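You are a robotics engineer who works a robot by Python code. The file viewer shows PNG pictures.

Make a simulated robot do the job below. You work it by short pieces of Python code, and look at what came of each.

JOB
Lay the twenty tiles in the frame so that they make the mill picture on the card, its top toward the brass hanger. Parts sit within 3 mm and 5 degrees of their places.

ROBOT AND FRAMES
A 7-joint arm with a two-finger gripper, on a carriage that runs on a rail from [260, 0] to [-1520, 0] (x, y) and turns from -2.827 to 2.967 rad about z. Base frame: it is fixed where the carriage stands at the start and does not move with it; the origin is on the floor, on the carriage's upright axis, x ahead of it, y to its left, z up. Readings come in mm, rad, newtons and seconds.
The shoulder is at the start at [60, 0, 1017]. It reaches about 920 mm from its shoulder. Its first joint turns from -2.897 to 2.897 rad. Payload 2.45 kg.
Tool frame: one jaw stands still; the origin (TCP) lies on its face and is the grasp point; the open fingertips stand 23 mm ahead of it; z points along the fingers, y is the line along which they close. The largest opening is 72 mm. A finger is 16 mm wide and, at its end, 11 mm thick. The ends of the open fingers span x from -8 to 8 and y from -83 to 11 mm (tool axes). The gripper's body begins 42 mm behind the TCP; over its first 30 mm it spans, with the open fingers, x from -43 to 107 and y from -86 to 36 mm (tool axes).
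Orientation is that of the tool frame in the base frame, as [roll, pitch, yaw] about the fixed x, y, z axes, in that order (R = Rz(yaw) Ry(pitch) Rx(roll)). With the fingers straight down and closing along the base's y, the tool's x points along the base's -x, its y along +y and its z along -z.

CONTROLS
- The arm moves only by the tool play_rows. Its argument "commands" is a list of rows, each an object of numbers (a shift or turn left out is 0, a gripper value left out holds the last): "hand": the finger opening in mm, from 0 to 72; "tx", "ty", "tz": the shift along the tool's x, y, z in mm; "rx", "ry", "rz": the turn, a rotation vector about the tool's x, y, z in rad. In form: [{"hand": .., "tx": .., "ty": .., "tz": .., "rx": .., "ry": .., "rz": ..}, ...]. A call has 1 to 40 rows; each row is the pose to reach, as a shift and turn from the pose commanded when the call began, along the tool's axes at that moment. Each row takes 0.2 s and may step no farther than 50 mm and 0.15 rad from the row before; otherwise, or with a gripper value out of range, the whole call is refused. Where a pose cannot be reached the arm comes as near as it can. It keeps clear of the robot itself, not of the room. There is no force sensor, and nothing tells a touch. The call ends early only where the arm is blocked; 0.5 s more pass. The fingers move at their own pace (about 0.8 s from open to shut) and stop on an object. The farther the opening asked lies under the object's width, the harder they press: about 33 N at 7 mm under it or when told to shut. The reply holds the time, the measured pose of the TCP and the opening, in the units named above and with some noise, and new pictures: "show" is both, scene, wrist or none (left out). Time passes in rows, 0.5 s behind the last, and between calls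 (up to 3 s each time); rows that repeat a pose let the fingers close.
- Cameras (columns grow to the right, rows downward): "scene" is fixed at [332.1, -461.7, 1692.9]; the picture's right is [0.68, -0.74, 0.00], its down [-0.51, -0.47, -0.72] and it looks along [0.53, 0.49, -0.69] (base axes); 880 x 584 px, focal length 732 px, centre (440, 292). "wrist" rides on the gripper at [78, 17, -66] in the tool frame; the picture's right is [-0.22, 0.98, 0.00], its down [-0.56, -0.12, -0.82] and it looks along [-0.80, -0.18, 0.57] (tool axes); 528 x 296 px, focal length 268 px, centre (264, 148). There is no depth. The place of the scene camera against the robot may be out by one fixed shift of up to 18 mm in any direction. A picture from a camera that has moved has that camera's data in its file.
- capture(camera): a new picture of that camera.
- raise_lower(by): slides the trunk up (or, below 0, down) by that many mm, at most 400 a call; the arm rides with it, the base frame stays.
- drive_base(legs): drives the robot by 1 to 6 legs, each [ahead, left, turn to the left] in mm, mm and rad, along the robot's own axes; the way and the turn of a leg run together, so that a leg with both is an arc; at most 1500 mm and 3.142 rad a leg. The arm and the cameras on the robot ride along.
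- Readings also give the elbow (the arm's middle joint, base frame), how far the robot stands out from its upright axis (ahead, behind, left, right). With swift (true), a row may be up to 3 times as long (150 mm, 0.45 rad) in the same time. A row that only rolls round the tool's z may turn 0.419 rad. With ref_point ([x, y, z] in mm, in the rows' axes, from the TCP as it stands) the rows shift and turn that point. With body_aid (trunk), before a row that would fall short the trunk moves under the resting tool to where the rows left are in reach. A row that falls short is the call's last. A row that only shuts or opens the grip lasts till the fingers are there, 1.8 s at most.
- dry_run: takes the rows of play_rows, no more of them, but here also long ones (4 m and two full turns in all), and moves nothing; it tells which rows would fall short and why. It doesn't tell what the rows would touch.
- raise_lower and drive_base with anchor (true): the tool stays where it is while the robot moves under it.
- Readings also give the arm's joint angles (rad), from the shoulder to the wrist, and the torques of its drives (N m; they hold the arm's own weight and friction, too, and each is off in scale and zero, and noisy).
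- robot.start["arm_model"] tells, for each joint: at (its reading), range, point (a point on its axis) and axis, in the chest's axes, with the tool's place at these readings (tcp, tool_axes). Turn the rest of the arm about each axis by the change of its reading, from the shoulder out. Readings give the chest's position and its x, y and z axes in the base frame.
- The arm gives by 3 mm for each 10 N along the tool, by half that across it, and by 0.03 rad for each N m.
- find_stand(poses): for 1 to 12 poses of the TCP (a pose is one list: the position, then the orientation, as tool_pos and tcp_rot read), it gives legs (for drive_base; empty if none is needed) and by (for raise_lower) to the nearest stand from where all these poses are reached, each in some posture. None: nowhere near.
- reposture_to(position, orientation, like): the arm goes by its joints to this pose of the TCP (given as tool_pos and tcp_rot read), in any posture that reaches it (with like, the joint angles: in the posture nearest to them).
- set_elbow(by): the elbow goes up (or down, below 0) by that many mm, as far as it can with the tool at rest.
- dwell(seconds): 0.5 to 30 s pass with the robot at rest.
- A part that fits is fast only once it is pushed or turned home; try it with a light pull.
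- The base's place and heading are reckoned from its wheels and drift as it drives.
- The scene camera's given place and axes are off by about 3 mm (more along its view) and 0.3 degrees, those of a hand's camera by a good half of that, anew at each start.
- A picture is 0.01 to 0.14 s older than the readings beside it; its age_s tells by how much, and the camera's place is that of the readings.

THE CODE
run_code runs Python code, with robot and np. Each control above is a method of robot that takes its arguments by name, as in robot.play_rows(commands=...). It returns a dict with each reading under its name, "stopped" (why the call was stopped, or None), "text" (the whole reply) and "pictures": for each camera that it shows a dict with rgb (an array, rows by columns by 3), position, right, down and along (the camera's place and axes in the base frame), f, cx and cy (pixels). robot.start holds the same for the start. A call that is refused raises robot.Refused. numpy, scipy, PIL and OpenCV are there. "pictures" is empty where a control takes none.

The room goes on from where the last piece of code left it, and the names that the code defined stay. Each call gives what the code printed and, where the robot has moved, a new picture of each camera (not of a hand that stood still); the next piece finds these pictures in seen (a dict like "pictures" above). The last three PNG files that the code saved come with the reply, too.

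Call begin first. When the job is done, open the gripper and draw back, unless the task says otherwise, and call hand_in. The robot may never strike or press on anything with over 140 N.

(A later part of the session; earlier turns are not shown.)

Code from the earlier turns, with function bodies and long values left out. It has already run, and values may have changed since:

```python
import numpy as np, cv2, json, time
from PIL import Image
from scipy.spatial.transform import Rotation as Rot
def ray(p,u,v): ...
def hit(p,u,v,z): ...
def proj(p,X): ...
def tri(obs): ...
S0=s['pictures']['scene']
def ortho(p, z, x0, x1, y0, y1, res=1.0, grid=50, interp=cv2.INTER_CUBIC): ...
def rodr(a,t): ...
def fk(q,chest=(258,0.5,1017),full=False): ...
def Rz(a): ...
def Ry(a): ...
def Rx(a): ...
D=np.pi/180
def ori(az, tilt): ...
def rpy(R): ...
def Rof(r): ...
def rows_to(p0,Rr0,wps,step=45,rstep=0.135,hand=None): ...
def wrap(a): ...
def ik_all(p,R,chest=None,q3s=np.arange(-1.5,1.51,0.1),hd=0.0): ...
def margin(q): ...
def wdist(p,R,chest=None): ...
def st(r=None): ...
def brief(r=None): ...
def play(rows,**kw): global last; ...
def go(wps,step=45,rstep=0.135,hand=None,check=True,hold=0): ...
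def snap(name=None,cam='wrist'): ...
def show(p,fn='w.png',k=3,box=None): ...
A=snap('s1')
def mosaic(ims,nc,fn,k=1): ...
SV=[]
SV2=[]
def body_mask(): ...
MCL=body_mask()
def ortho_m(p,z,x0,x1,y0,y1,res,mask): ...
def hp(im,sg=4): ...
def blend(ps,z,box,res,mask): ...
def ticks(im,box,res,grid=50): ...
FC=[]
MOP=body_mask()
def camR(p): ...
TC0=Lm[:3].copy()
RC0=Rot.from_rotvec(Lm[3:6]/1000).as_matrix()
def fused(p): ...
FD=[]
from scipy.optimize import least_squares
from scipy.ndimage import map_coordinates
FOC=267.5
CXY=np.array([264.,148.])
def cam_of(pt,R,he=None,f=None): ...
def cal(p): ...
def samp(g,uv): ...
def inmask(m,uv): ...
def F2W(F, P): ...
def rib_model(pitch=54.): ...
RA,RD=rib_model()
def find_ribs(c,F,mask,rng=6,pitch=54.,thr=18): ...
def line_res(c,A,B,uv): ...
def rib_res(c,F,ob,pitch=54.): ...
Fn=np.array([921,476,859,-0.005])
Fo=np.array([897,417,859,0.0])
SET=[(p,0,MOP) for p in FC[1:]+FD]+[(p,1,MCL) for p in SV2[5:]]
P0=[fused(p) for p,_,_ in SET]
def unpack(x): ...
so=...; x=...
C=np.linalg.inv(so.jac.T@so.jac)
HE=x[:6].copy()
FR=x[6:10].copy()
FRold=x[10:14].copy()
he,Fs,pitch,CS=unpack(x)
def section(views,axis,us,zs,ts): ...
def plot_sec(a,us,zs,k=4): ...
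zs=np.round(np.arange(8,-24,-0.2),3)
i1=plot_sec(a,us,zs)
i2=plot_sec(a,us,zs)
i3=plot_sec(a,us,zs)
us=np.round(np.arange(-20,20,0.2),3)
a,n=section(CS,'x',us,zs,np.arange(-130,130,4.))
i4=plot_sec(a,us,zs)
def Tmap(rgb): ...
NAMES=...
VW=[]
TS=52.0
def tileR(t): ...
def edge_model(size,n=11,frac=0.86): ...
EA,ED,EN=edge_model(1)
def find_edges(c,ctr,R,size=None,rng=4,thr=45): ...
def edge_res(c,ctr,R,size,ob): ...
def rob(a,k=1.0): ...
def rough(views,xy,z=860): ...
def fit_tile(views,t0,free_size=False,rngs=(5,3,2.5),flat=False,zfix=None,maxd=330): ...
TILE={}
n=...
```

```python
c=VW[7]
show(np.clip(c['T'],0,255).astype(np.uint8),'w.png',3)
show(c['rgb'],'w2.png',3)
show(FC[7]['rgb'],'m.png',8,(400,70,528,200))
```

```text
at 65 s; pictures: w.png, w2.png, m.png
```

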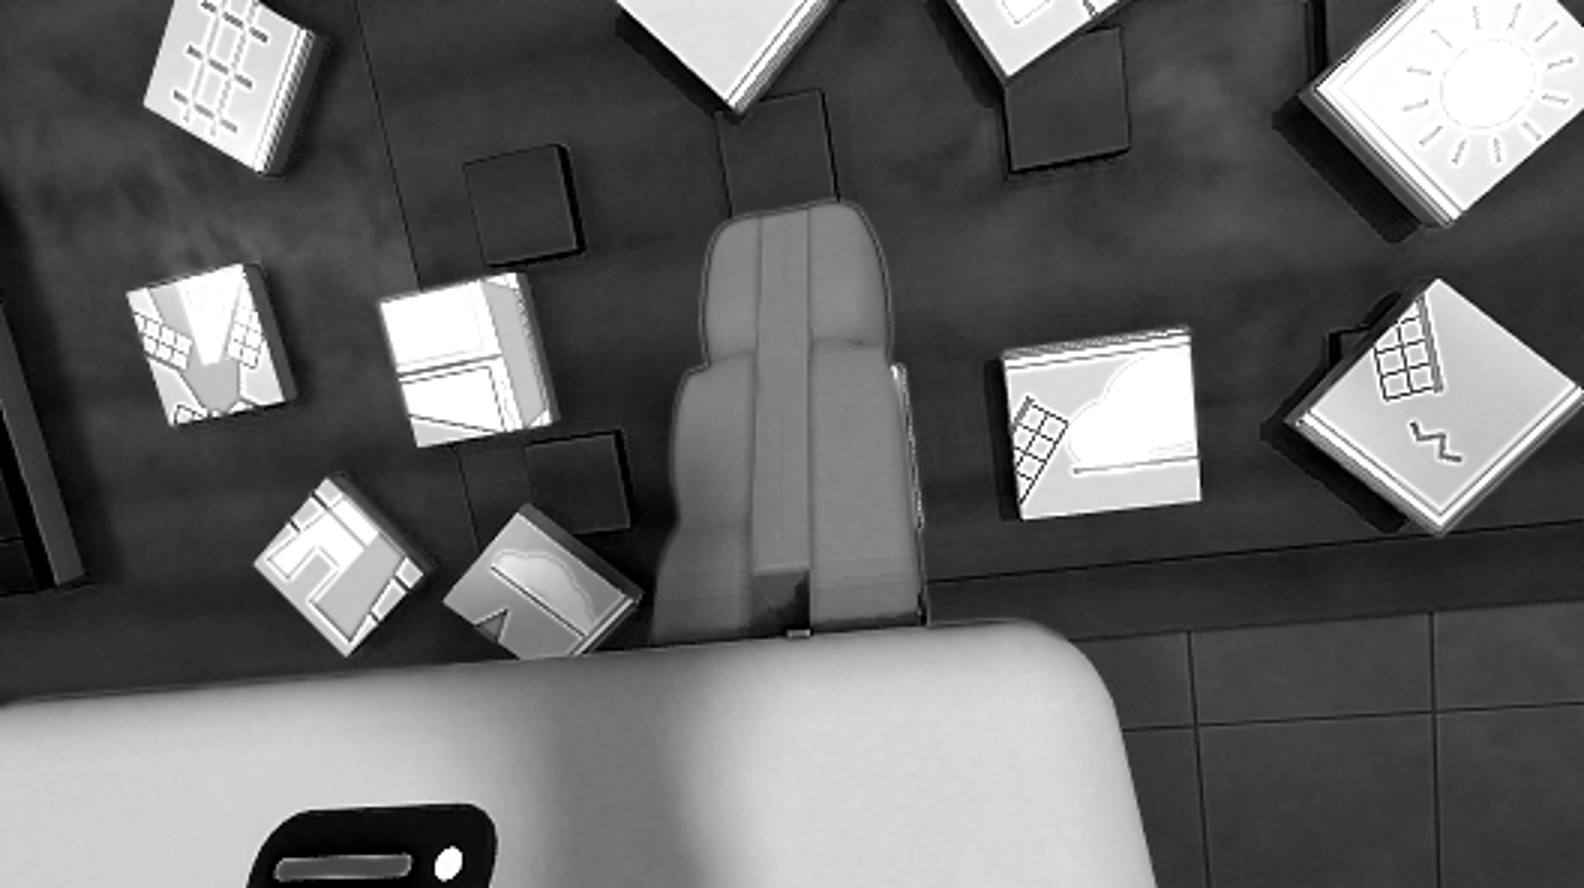

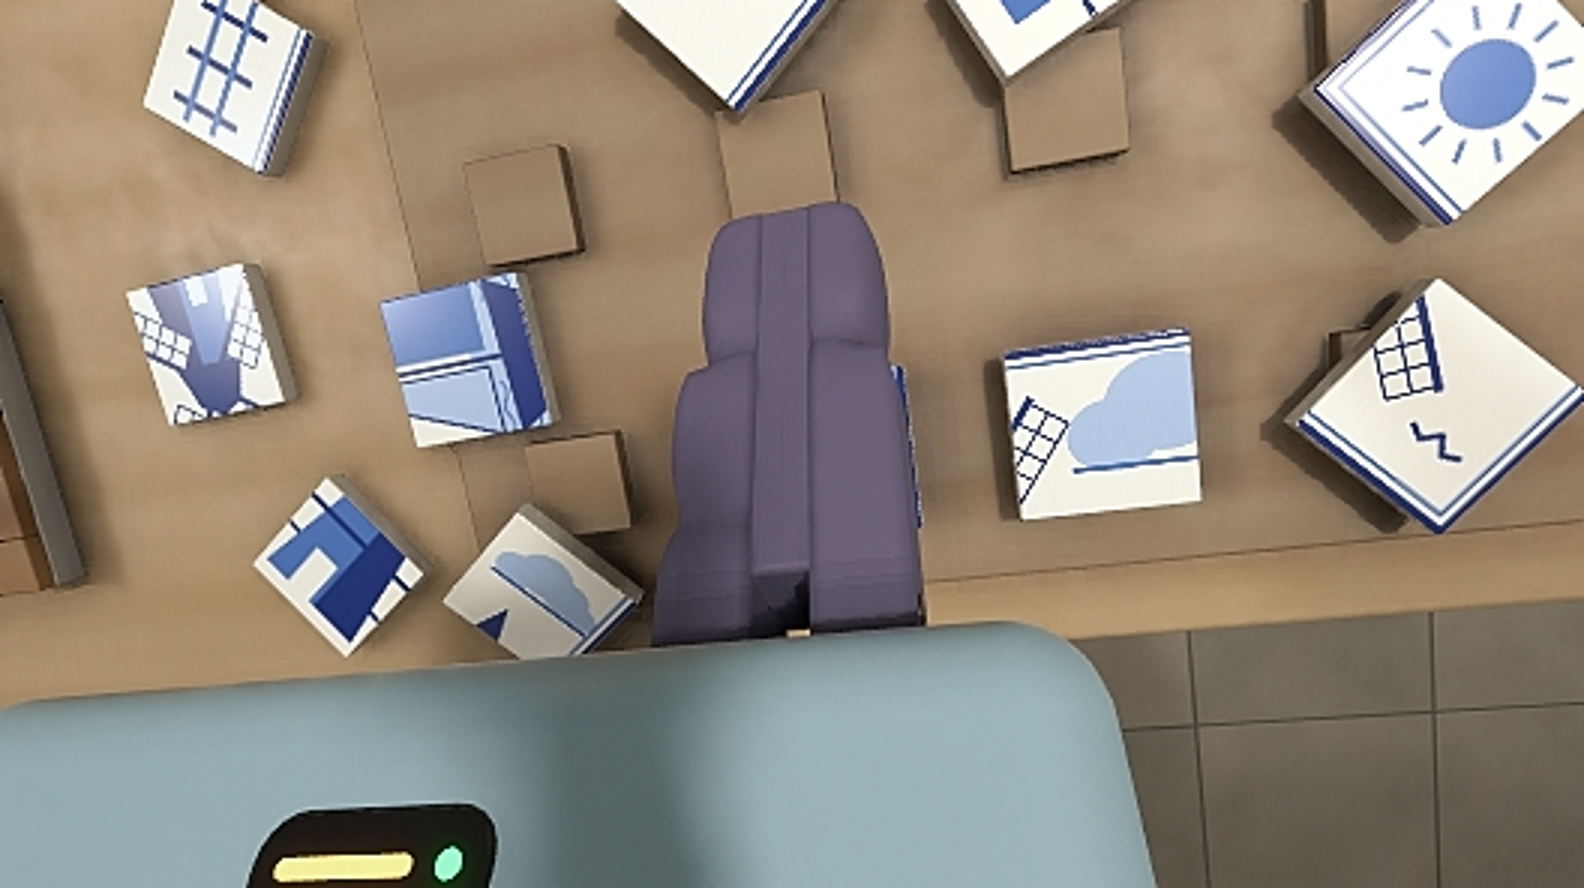

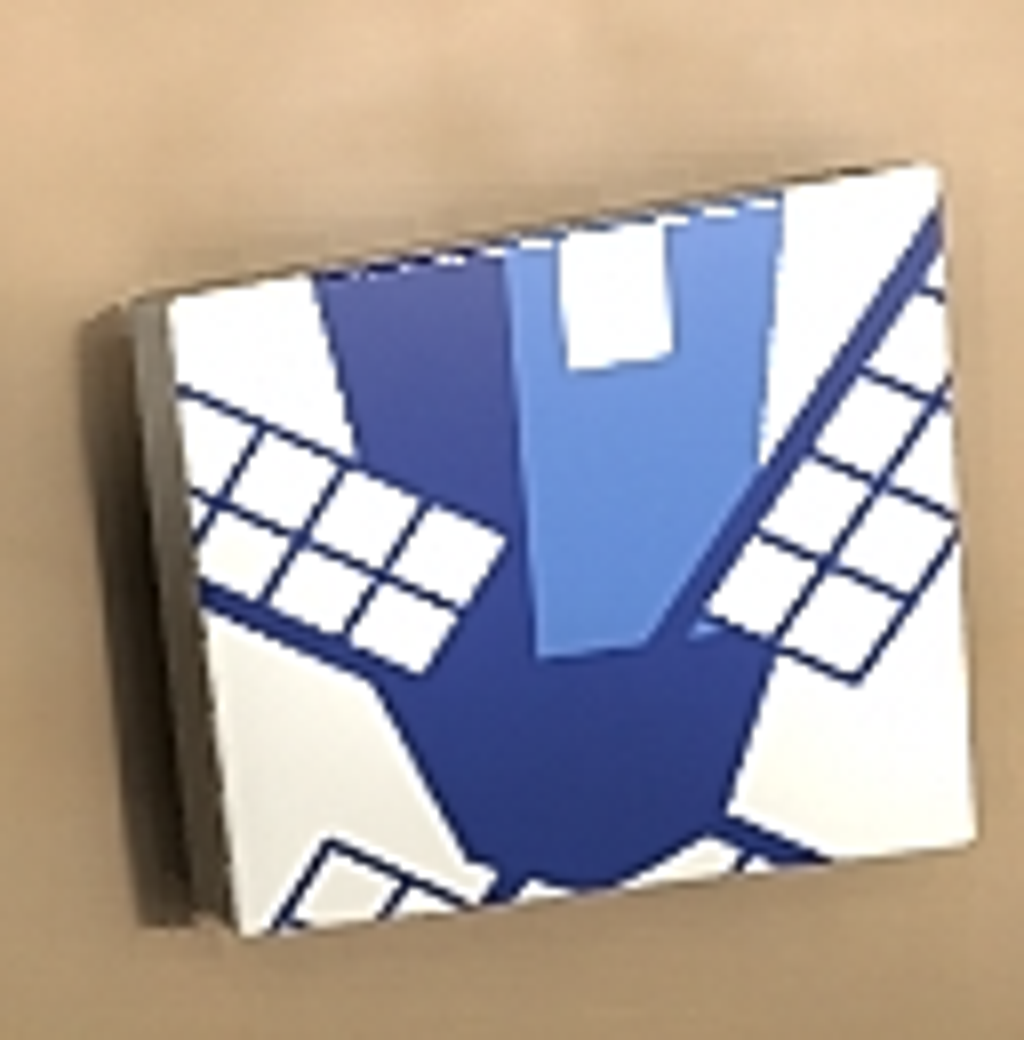

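```python
def find_edges(c,ctr,R,size=None,rng=4,thr=35,bg=135):
    size=TS if size is None else size
    W=lambda P:P@R.T+ctr
    if ((ctr-c['position'])@c['along'])<30: return np.zeros((0,3))
    a=proj(c,W(EA*size));t=proj(c,W(EA*size+ED))-a;t/=np.linalg.norm(t,axis=1)[:,None]
    n=np.stack([-t[:,1],t[:,0]],1);n*=np.sign(((proj(c,W(EA*size+EN))-a)*n).sum(1))[:,None]
    ss=np.arange(-rng-2,rng+4.51,0.25)
    uv=a[:,None,None]+n[:,None,None]*ss[None,:,None,None]+t[:,None,None]*np.array([-1.5,-.5,.5,1.5])[None,None,:,None]
    ok=inmask(c['m'],uv).all((1,2));pr=samp(c['T'],uv).mean(2);out=[]
    for i in np.where(ok)[0]:
        y=pr[i];g=np.zeros_like(y);g[3:-3]=y[:-6]-y[6:]
        best=None
        for k in range(8,len(y)-18):
            if g[k]>=thr and g[k]>=g[k-1] and g[k]>=g[k+1]:
                ins=y[k-6:k-1].max();o=y[k+4:k+18].max()
                if ins>105 and o<bg and o<ins-35 and (best is None or ins-o>best[0]): best=(ins-o,k)
        if best is None: continue
        k=best[1];d=np.clip(y[k-4:k+4]-y[k-3:k+5],0,None)**2;sm=(ss[k-4:k+4]+0.125)
        out.append((i,*(a[i]+n[i]*(d@sm)/d.sum())))
    return np.array(out).reshape(-1,3)
TILE[(3,2)]=np.array([1154,-275,858,38*D,0,0,52]);TILE[(3,0)]=np.array([1000,-240,864,22*D,0,10*D,52])
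for k in NAMES:
    t,n,e=fit_tile(VW,TILE[k],True,rngs=(6,4,3,2));TILE[k]=t
    print(k,n,'%.2f'%e,t[:3],'yaw %.1f tilt %.1f %.1f size %.1f'%(t[3]/D,t[4]/D,t[5]/D,t[6]))
ims=[]
for k,kk in [((1,1),0),((1,1),2),((2,1),0),((3,1),2)]:
    t=TILE[k];vs=[dict(c,F=np.r_[t[:3],t[3]+kk*np.pi/2]) for c in VW if np.linalg.norm(c['position']-t[:3])<380]
    us=np.round(np.arange(10,50,0.2),3);a,n=section(vs,'y',us,zs,np.arange(-18,18,2.));print(n);ims.append(plot_sec(a,us,zs))
mosaic(ims,2,'m.png')
```

```text
(1, 2) 4 0.07 [1149.91   67.3   857.81] yaw 36.9 tilt -0.2 0.3 size 51.7
(2, 4) 3 0.15 [1150.27  -46.27  857.79] yaw 39.6 tilt -0.5 0.9 size 51.4
(1, 3) 2 0.14 [1136.   -175.53  858.14] yaw -10.9 tilt 1.3 -0.2 size 51.5
(3, 2) 2 0.08 [1158.04 -274.53  858.89] yaw 40.8 tilt -1.6 -1.3 size 50.9
(0, 1) 4 0.25 [1059.16  209.74  846.96] yaw 7.4 tilt -1.9 0.3 size 51.8
(3, 4) 4 0.25 [1054.13  101.16  852.34] yaw 7.4 tilt -9.8 1.8 size 52.0
(1, 0) 6 0.18 [1044.85 -146.93  864.13] yaw 38.4 tilt -0.5 -10.9 size 51.9
(3, 0) 6 0.15 [ 998.89 -241.16  863.29] yaw 23.1 tilt 0.7 11.9 size 50.7
(2, 2) 3 0.06 [ 956.31 -323.32  865.81] yaw 28.7 tilt -0.1 -0.1 size 51.8
(3, 1) 6 0.14 [941.14 129.31 846.87] yaw -37.8 tilt 2.5 -2.3 size 51.8
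(0, 3) 7 0.15 [925.05 -54.37 865.29] yaw 39.3 tilt 1.3 -1.8 size 51.7
(2, 0) 9 0.22 [ 916.42 -140.62  862.6 ] yaw 25.3 tilt 0.1 8.7 size 51.2
(0, 4) 5 0.21 [ 860.28 -241.1   866.99] yaw 37.6 tilt 0.7 -1.5 size 52.0
(1, 1) 10 0.21 [850.03 167.41 848.13] yaw 2.8 tilt 0.0 0.1 size 51.6
(2, 3) 7 0.31 [829.16  58.38 857.9 ] yaw 2.2 tilt -0.0 -0.1 size 51.8
(3, 3) 3 0.29 [781.64 -63.03 864.71] yaw -0.4 tilt -1.7 -1.4 size 52.4
(0, 2) 4 0.19 [ 781.29 -144.79  865.17] yaw -0.2 tilt 1.1 0.5 size 52.3
(0, 0) 3 0.26 [ 774.98 -232.38  866.51] yaw 44.3 tilt 1.2 -2.8 size 52.0
(2, 1) 5 0.08 [759.11 136.44 848.42] yaw 35.8 tilt 0.2 -0.1 size 51.7
(1, 4) 4 0.17 [742.6   49.44 860.94] yaw 38.2 tilt 0.9 -15.4 size 51.6
10
5
4
5
at 65 s; pictures: m.png
```

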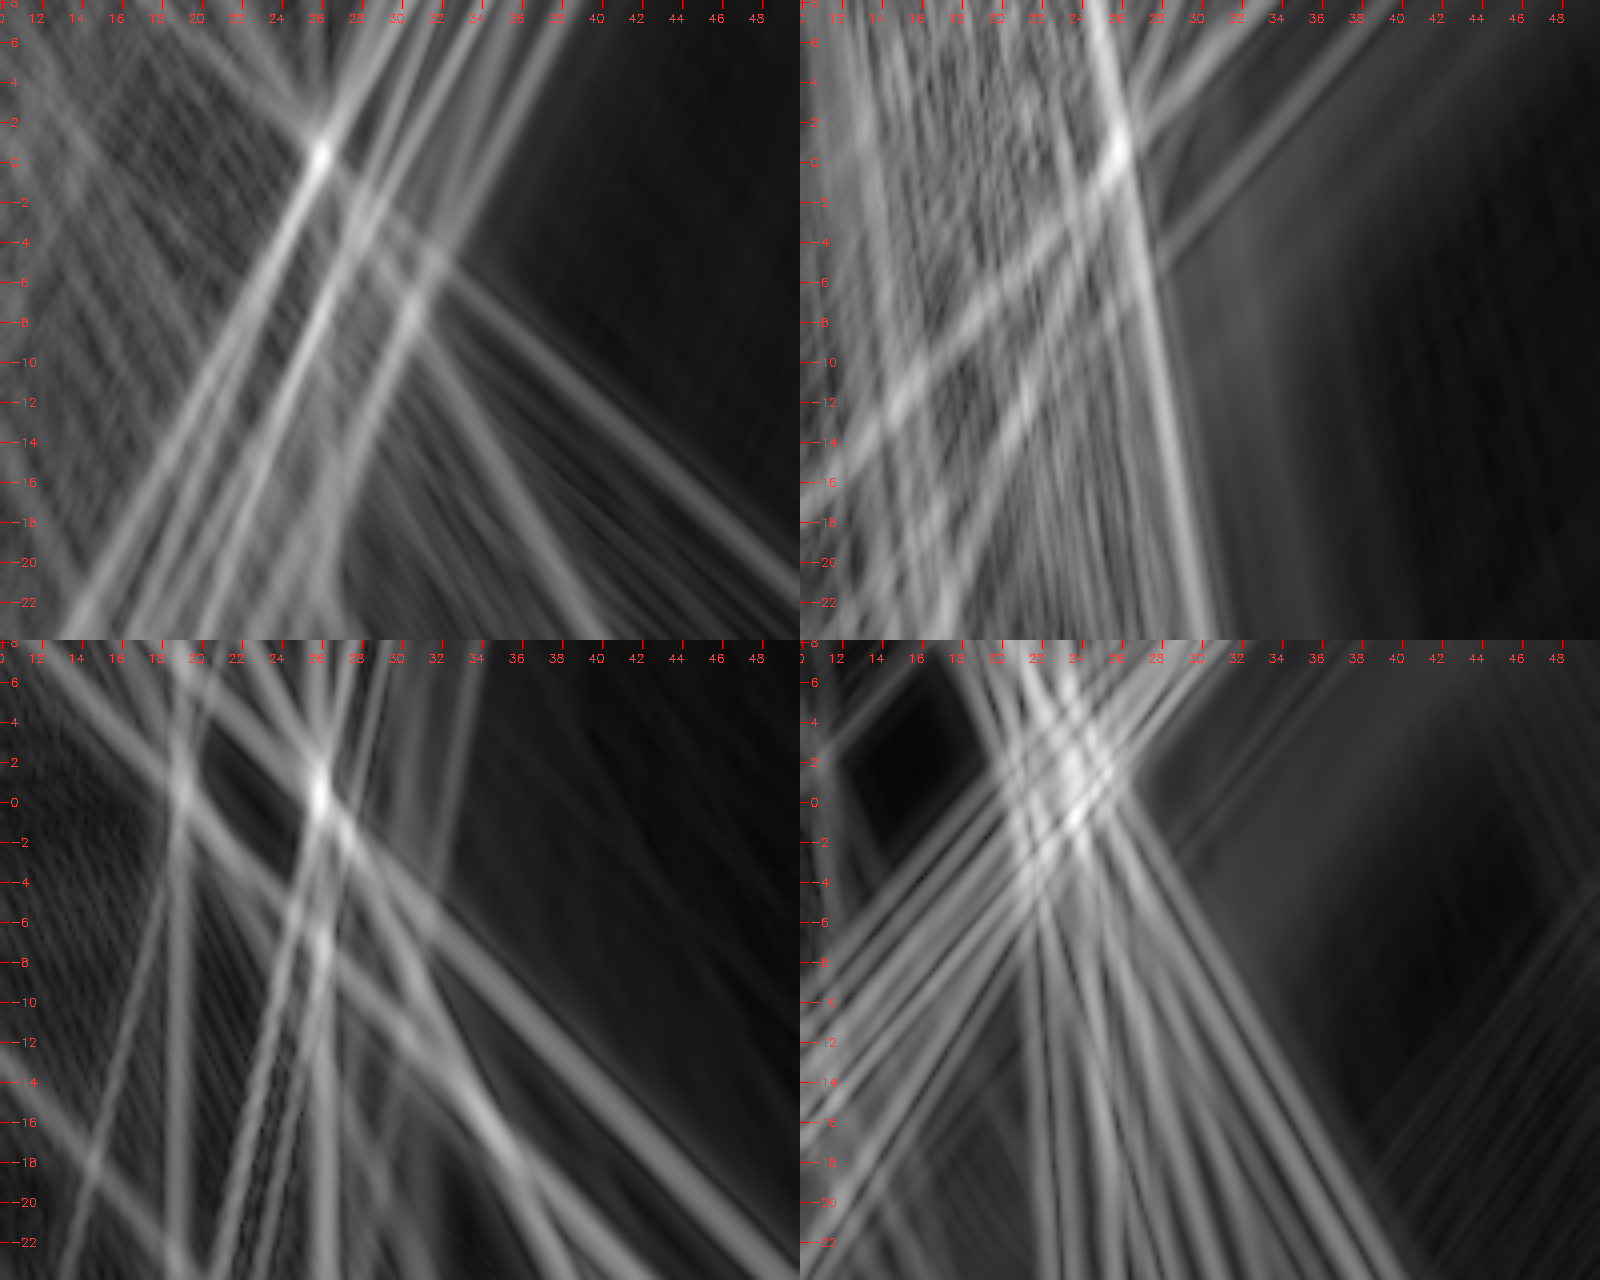

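```python
TS=51.8
ct=cam_of(np.zeros(3),np.eye(3))
im=cv2.resize(FC[1]['rgb'],None,fx=5,fy=5,interpolation=cv2.INTER_CUBIC)
for y in (0,-71.4):
    pts=proj(ct,np.array([(8,y,23),(-8,y,23),(-8,y,-23),(8,y,-23)],float));print(pts)
    cv2.polylines(im,[(pts*5).astype(np.int32)],True,(255,255,0),1)
Image.fromarray(im[250:1250,0:1650]).save('w.png')
def face(c,ctr,R,n=156,half=26):
    g=(np.arange(n)+0.5)/n*2*half-half
    V,U=np.meshgrid(g,g)  # row: -x local, col: -y local
    P=np.stack([-U,-V,0*U],-1)@R.T+ctr
    uv=proj(c,P);im=cv2.remap(c['rgb'],(uv[...,0]-.5).astype(np.float32),(uv[...,1]-.5).astype(np.float32),cv2.INTER_CUBIC)
    return im,(inmask(c['m'],uv) if 'm' in c else np.ones((n,n),bool))
def fused_face(views,t):
    import warnings
    O=[face(c,t[:3],tileR(t)) for c in views if np.linalg.norm(c['position']-t[:3])<330]
    S=np.stack([np.where(m[...,None],i.astype(np.float32),np.nan) for i,m in O])
    with warnings.catch_warnings():
        warnings.simplefilter('ignore');return np.nan_to_num(np.nanpercentile(S,35,axis=0)).astype(np.uint8)
# card rectified
src=np.float32([(350+313/5,91/5),(350+1006/5,321/5),(350+773/5,987/5),(350+136/5,707/5)])-0.5
Hc=cv2.getPerspectiveTransform(src,np.float32([(0,0),(780,0),(780,624),(0,624)]))
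CARD=cv2.warpPerspective(S0['rgb'],Hc,(780,624),flags=cv2.INTER_CUBIC)
def ncc(a,b):
    a=cv2.GaussianBlur(a[...,0].astype(float),(0,0),4);b=cv2.GaussianBlur(b[...,0].astype(float),(0,0),4);a=a-a.mean();b=b-b.mean();return (a*b).sum()/np.sqrt((a*a).sum()*(b*b).sum())
ASM=np.zeros_like(CARD);FACE={}
for (i,j),t in TILE.items():
    ref=CARD[i*156:(i+1)*156,j*156:(j+1)*156];f=fused_face(VW,t)
    scs=[ncc(np.rot90(f,-k),ref) for k in range(4)];k=int(np.argmax(scs))
    t[3]=wrap(t[3]+k*np.pi/2);f=fused_face(VW,t);FACE[(i,j)]=f;ASM[i*156:(i+1)*156,j*156:(j+1)*156]=f
    print((i,j),np.array(scs),'up dir %.1f'%(t[3]/D),'%.2f'%ncc(f,ref))
Image.fromarray(np.hstack([CARD,ASM])).save('m.png')
```

```text
[[259.74  70.8 ]
 [267.8   98.45]
 [268.55 189.56]
 [258.04 167.09]]
[[108.19  98.12]
 [129.78 120.58]
 [ 96.93 206.32]
 [ 65.04 189.08]]
(1, 2) [-0.18  0.91 -0.13 -0.05] up dir 126.9 0.91
(2, 4) [0.16 0.03 0.17 0.8 ] up dir -50.4 0.80
(1, 3) [-0.4  -0.28 -0.15  0.76] up dir -100.9 0.76
(0, 1) [0.24 0.75 0.28 0.31] up dir 97.4 0.75
(3, 4) [ 0.95  0.13 -0.28  0.1 ] up dir 7.4 0.95
(1, 0) [-0.08 -0.   -0.13  0.96] up dir -51.6 0.96
(2, 2) [-0.12  0.95 -0.19 -0.28] up dir 118.7 0.95
(3, 1) [-0.2   0.86 -0.19  0.08] up dir 52.2 0.86
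(0, 3) [-0.52  0.04  0.98  0.02] up dir -140.7 0.98
(2, 0) [0.49 0.51 0.51 0.91] up dir -64.7 0.91
(0, 4) [ 0.36  0.97  0.41 -0.07] up dir 127.6 0.97
(1, 1) [0.52 0.13 0.95 0.1 ] up dir -177.2 0.95
(2, 3) [-0.16  0.95 -0.14 -0.33] up dir 92.2 0.95
(3, 3) [ 0.06  0.93 -0.03  0.58] up dir 89.6 0.93
(0, 2) [ 0.91 -0.   -0.32  0.02] up dir -0.2 0.91
(0, 0) [ 0.48  0.8  -0.04 -0.02] up dir 134.3 0.80
(2, 1) [0.32 0.12 0.35 0.95] up dir -54.2 0.95
(1, 4) [-0.11 -0.33  0.15  0.83] up dir -51.8 0.83
(3, 2) [ 0.33  0.39  0.03 -0.21] up dir 130.8 0.39
(3, 0) [-0.27 -0.05  0.87  0.18] up dir -156.9 0.87
at 65 s; pictures: w.png, m.png
```

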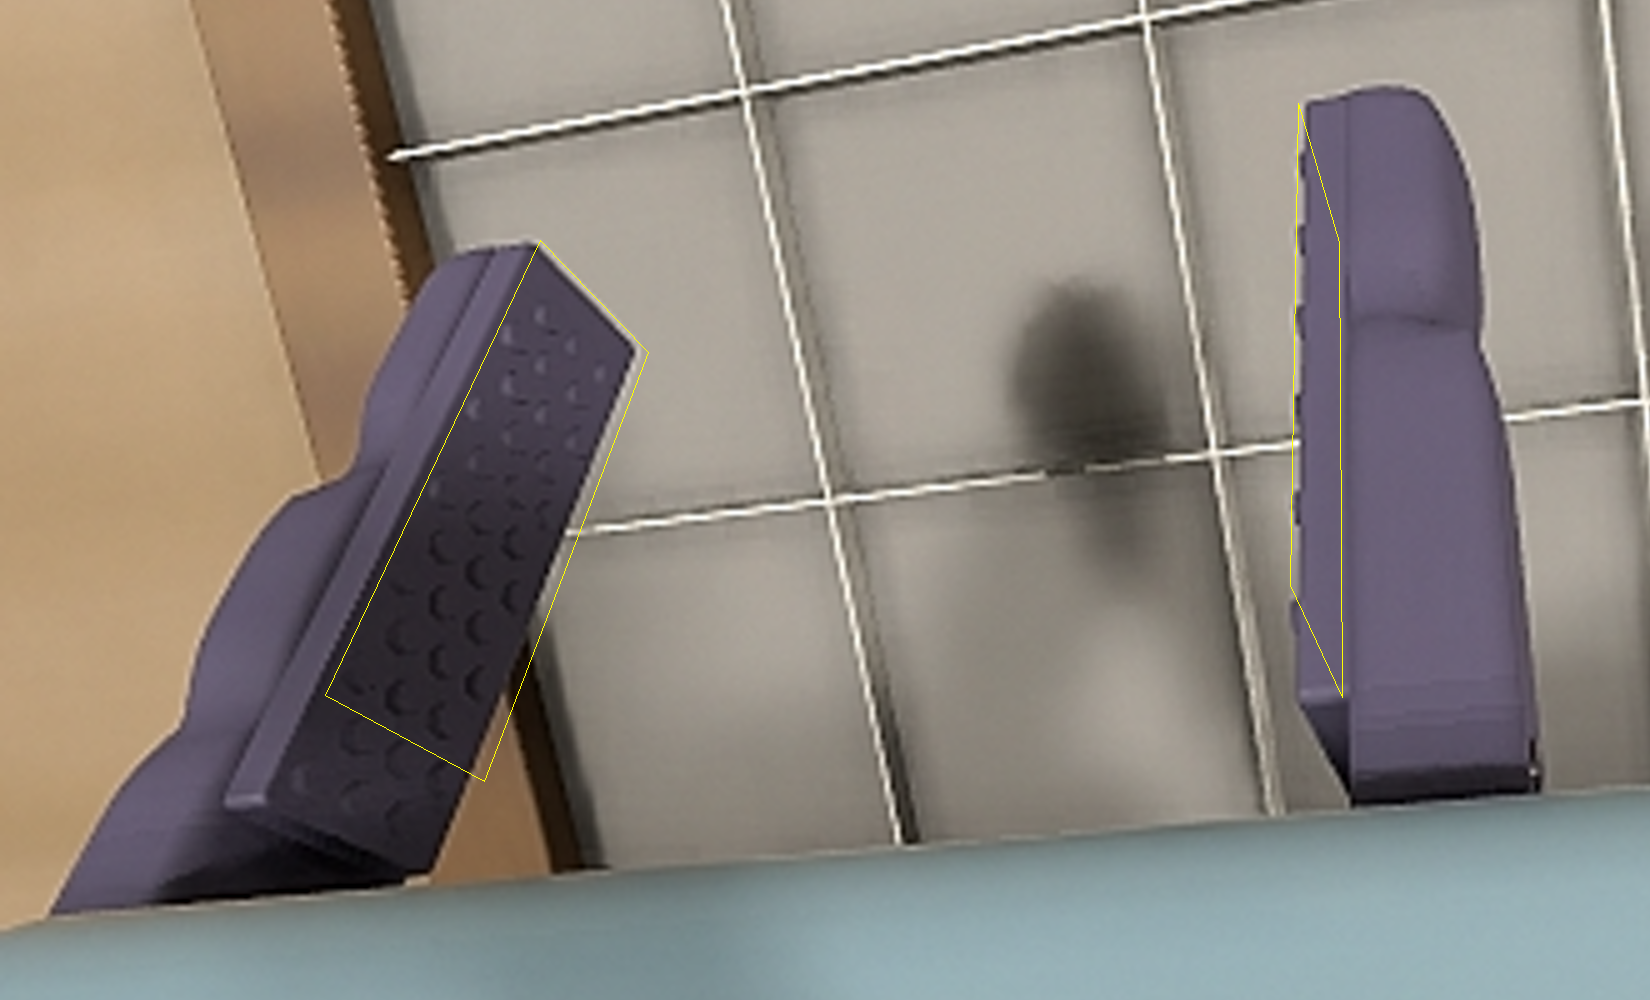

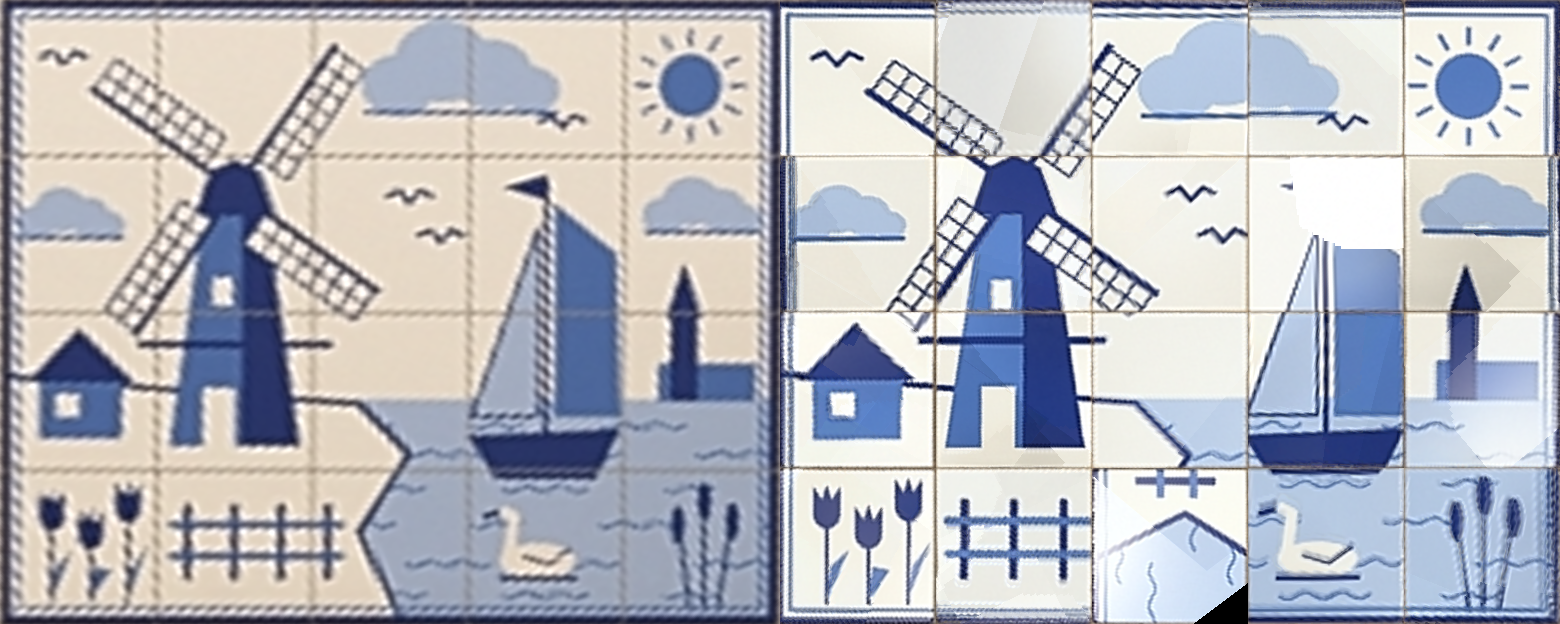

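```python
TILE[(3,2)][3]=wrap(TILE[(3,2)][3]-np.pi/2)
go([((850,400,1050),ori(0,45))]);brief()
P=np.array([850,20,1200.]);los=P-S0['position'];los/=np.linalg.norm(los)
z=np.cross(los,[0,0,1.]);z/=np.linalg.norm(z);y=-los;R=np.stack([np.cross(y,z),y,z],1);print(R)
go([((850,200,1150),ori(-10,60)),(P,R)],hold=2);brief()
SG=snap('side','scene')
```

```text
t 66.6 p [ 851.   398.6 1046.9] az 0.4 tilt 44.7 roll 0.11 w 71.4 q [-0.45  0.7   0.53  1.49  2.09 -1.01  1.9 ] chestz 1017.5  
[[ 0.42 -0.6   0.68]
 [ 0.39 -0.56 -0.73]
 [ 0.82  0.57  0.  ]]
t 69.5 p [ 847.    22.4 1200.2] az -47.4 tilt 55.3 roll 34.71 w 71.4 q [-0.23  0.34  0.16  1.97  1.77 -1.6   2.19] chestz 1017.1
at 70 s; pictures: scene, wrist
```

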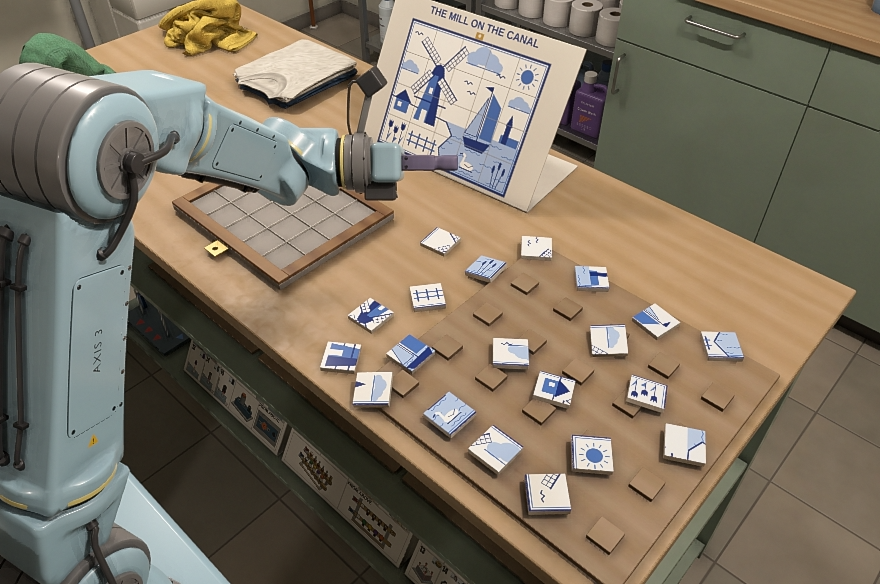

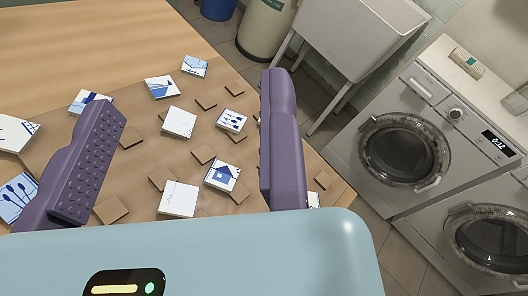

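```python
SC=np.zeros(6)
def scal(p,v=None):
    v=SC if v is None else v
    Rc=Rot.from_rotvec(v[3:]).as_matrix()@camR(S0)
    return dict(position=S0['position']+v[:3],right=Rc[:,0],down=Rc[:,1],along=Rc[:,2],f=S0['f'],cx=440.,cy=292.,rgb=p['rgb'],m=np.full((584,880),255,np.uint8))
pix={(0,4):(592.5,455),(3,3):(449.5,413),(3,2):(722,345),(0,1):(440.5,240.5),(2,1):(341,356),(1,2):(536.5,246.5),(2,2):(685,443.5),(1,1):(371,314),(0,0):(548,492)}
so=least_squares(lambda v:np.r_[np.concatenate([proj(scal(S0,v),TILE[k][:3])-uv for k,uv in pix.items()]),v[3:]/0.005],np.zeros(6));SC=so.x;print(SC[:3],SC[3:]*1000,so.fun)
for it in range(2):
    c=scal(S0);c['T']=Tmap(c['rgb'])
    obs=[(t,find_edges(c,t[:3],tileR(t),TS,2)) for k,t in TILE.items()];rb=find_ribs(c,FRold,c['m'],3,55.,10)
    def res(v):
        c=scal(S0,v);return np.r_[rob(np.concatenate([edge_res(c,t[:3],tileR(t),TS,o) for t,o in obs]+[rib_res(c,FRold,rb,55.)])/0.4),v[3:]/0.005]
    so=least_squares(res,SC,x_scale='jac');SC=so.x;print(SC[:3],SC[3:]*1000,np.std(so.fun),len(rb))
c=scal(SG);pt,R=fused(SG['r'])
zz=np.arange(-260,40,0.25);xx=np.arange(120,-100,-0.25);Z,X=np.meshgrid(zz,xx)
uv=proj(c,np.stack([X,0*X-10,Z],-1)@R.T+pt);im=cv2.remap(c['rgb'],(uv[...,0]-.5).astype(np.float32),(uv[...,1]-.5).astype(np.float32),cv2.INTER_CUBIC)
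for v in range(-260,40,20): cv2.line(im,((v+260)*4,0),((v+260)*4,879),(255,255,0),1);cv2.putText(im,str(v),((v+260)*4+2,12),0,0.45,(255,0,0))
for v in range(-100,120,20): cv2.line(im,(0,(120-v)*4),(1199,(120-v)*4),(255,255,0),1);cv2.putText(im,str(v),(2,(120-v)*4-2),0,0.45,(255,0,0))
Image.fromarray(im).save('m.png')
```

```text
[ -4.25   3.25 -14.27] [-4.67 -0.31  0.06] [-0.41 -2.06  0.47  1.33  0.31 -0.23  0.01  0.02 -0.26  0.01  0.47  0.58  0.51  0.47 -0.29  0.1  -0.68 -0.01 -0.93 -0.06  0.01]
[ -4.72   2.5  -12.35] [-4.78  1.41 -0.51] 0.8327961239910219 240
[ -5.05   2.2  -12.8 ] [-4.52  0.98 -0.44] 0.8616361552272012 239
at 70 s; pictures: m.png
```

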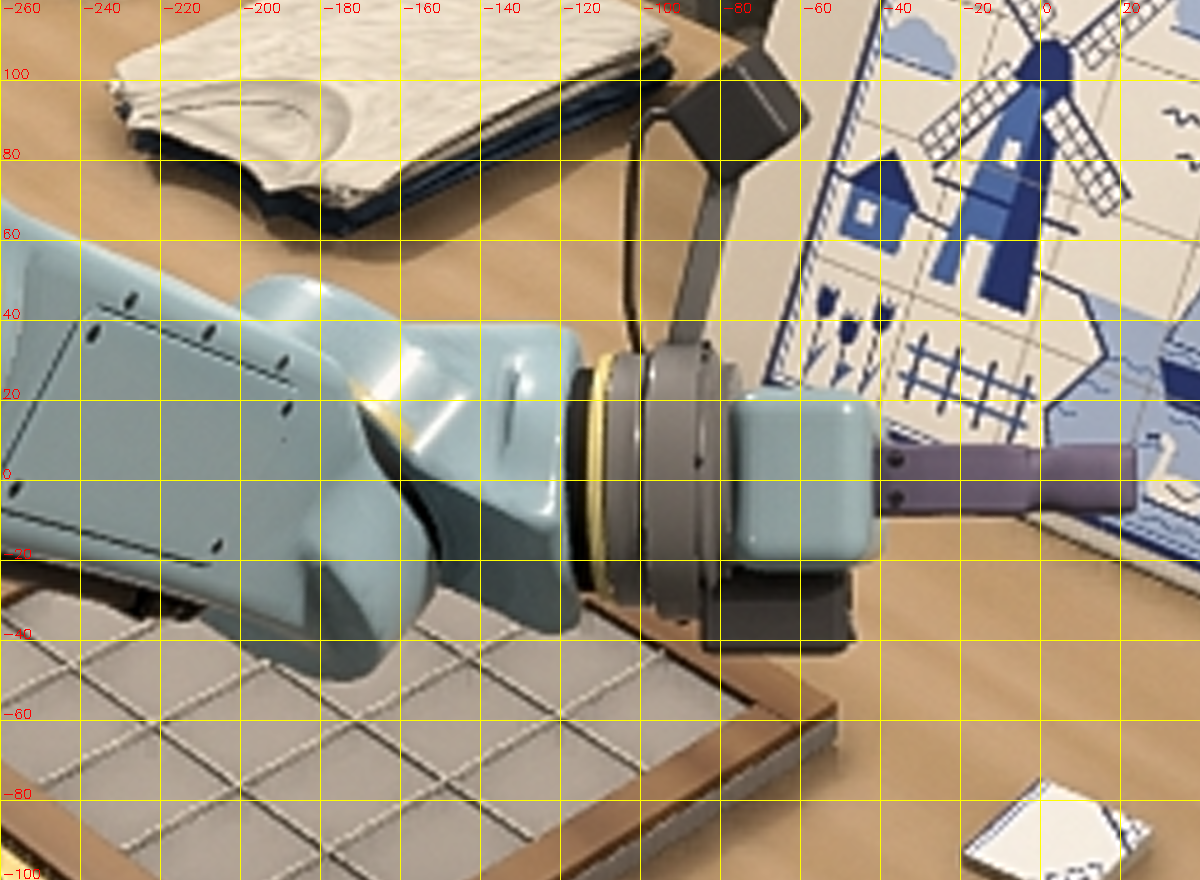

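```python
def pose_from_ribs(p,mask,F=None,rngs=(7,3),pr=(3,0.002)):
    F=FR if F is None else F
    pt,R=fused(p);d=np.zeros(6)
    mk=lambda d:(pt+d[:3],Rot.from_rotvec(d[3:]).as_matrix()@R)
    for rng in rngs:
        c=cam_of(*mk(d));c['rgb']=p['rgb'];ob=find_ribs(c,F,mask,rng,55.)
        if len(ob)<8: return None
        so=least_squares(lambda d:np.r_[rob(rib_res(cam_of(*mk(d)),F,ob,55.)/0.2),d[:3]/pr[0],d[3:]/pr[1]],d,x_scale=[1,1,1,.003,.003,.003]);d=so.x
    return (*mk(d),d,len(ob),float(np.median(np.abs(so.fun[:-6])))*0.3)
go([((850,200,1100),ori(-10,50)),((900,420,1000),ori(0,48)),((900,420,925),ori(0,48))],hold=2);brief()
def rep():
    p=snap('t');a=pose_from_ribs(p,MOP);print('vis',a[0],Rot.from_matrix(a[1]@ori(0,48).T).as_rotvec()*1000,'d',a[2][:3],a[3],'read',p['r']['tool_pos']);return a
a=rep()
def nudge(dw,rw=(0,0,0),n=1,hold=1,hand=None):
    p,R=st();rows=[]
    for k in range(1,n+1):
        t=R.T@np.array(dw,float)*k/n;w=R.T@np.array(rw,float)*k/n
        rows.append(dict(tx=t[0],ty=t[1],tz=t[2],rx=w[0],ry=w[1],rz=w[2]))
        if hand is not None: rows[-1]['hand']=float(hand)
    return play(rows+[rows[-1]]*hold)
for dw in [(0,0,0),(0.5,0,0),(0.5,0,0),(-0.5,0,0),(0,0.5,0),(0,0.5,0),(0,-0.5,0),(0,0,-0.5),(0,0,-0.5),(0,0,-3),(0,0,-3),(0,0,-3),(0,0,9.5)]:
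    nudge(dw);print(dw,end=' ');rep()
```

```text
t 73.4 p [899.4 419.1 925.7] az -0.0 tilt 48.0 roll 0.02 w 71.4 q [-0.52  0.96  0.43  1.38  1.79 -0.93  2.12] chestz 1017.1  
vis [899.69 418.86 924.69] [ 0.41 -1.08  0.33] d [ 0.47  0.03 -0.53] 144 read [899.4, 419.1, 925.7]
(0, 0, 0) vis [899.7  418.74 924.69] [ 0.56 -0.38  0.21] d [ 0.38  0.07 -0.58] 144 read [899.4, 419.0, 925.7]
(0.5, 0, 0) vis [900.33 418.01 924.78] [ 0.15 -0.65  0.12] d [-0.16  0.12  0.22] 145 read [900.5, 418.0, 925.1]
(0.5, 0, 0) vis [900.76 418.44 924.99] [-0.18 -0.5   0.25] d [-0.25  0.2  -0.02] 144 read [900.9, 418.4, 925.4]
(-0.5, 0, 0) vis [900.85 418.33 925.98] [-0.28 -0.63  0.15] d [-0.1   0.51 -1.34] 145 read [900.7, 418.0, 927.3]
(0, 0.5, 0) vis [900.89 418.32 926.06] [-0.22 -0.76  0.09] d [-0.13  0.5  -1.27] 144 read [900.8, 418.0, 927.3]
(0, 0.5, 0) vis [900.83 419.88 925.82] [-0.03 -0.18  0.32] d [ 0.05  0.02 -0.19] 144 read [901.2, 419.9, 925.9]
(0, -0.5, 0) vis [900.93 419.77 926.03] [-0.45 -0.71  0.19] d [ 0.12 -0.08 -0.05] 144 read [901.3, 419.9, 926.0]
(0, 0, -0.5) vis [900.56 419.19 925.44] [ 0.53 -1.08  0.17] d [ 0.27 -0.38 -0.4 ] 143 read [900.9, 419.4, 925.6]
(0, 0, -0.5) vis [900.55 419.28 924.46] [ 0.01 -0.54  0.04] d [ 0.24  0.28 -0.36] 144 read [900.6, 418.9, 924.8]
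(0, 0, -3) vis [900.66 419.25 921.9 ] [-0.18 -0.2   0.26] d [ 0.62 -0.01 -0.98] 140 read [900.6, 418.9, 922.9]
(0, 0, -3) vis [900.63 419.15 918.38] [-0.73 -0.02  0.17] d [ 0.5   0.09 -0.  ] 136 read [899.9, 418.8, 917.9]
(0, 0, -3) vis [900.62 419.11 916.  ] [ 0.08 -0.06  0.04] d [ 0.24  0.62 -0.03] 134 read [900.2, 419.5, 916.3]
(0, 0, 9.5) vis [900.32 419.17 926.12] [ 0.43 -0.97 -0.18] d [ 0.04 -0.25 -0.26] 143 read [900.4, 419.3, 926.5]
at 81 s; pictures: scene, wrist
```

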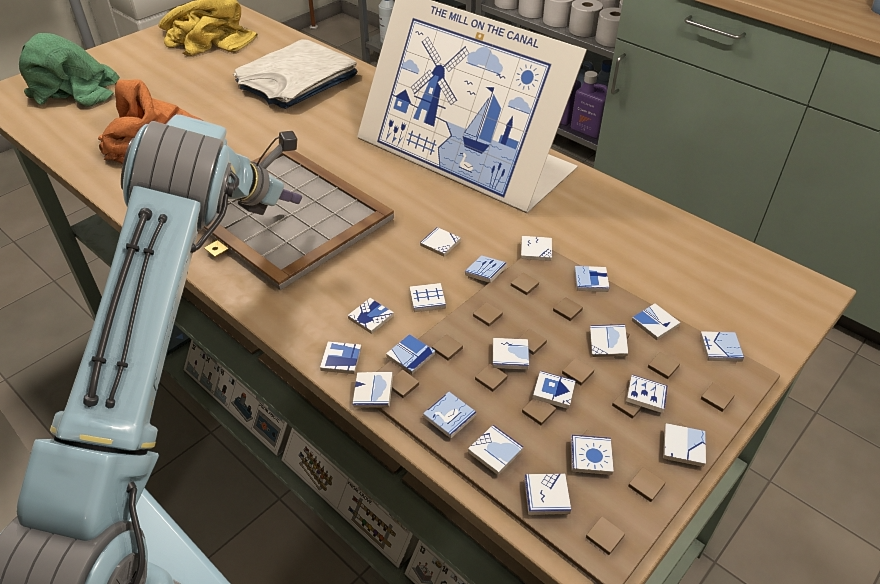

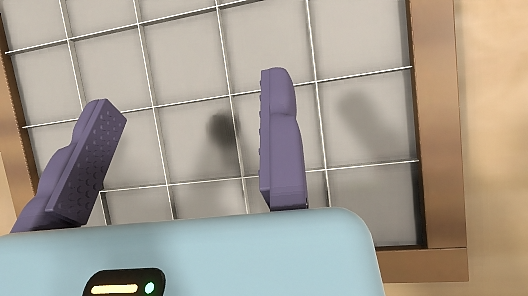

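```python
box=(700,1200,-380,120)
im=blend([c for c in VW if c['m'] is MCL and c['position'][1]<120],858,box,0.4,MCL)
def w2p(P,box,res): return np.stack([(box[3]-P[...,1])/res,(box[1]-P[...,0])/res],-1)
for i in range(4):
    for j in range(5):
        ctr=np.array([783+94.5*i,22-83.6*j]);pts=ctr+np.array([(17,17),(17,-17),(-17,-17),(-17,17)])
        cv2.polylines(im,[w2p(pts,box,0.4).astype(np.int32)],True,(0,255,0),1)
Image.fromarray(ticks(im,box,0.4)).save('o.png')
```

```text
at 81 s; pictures: o.png
```

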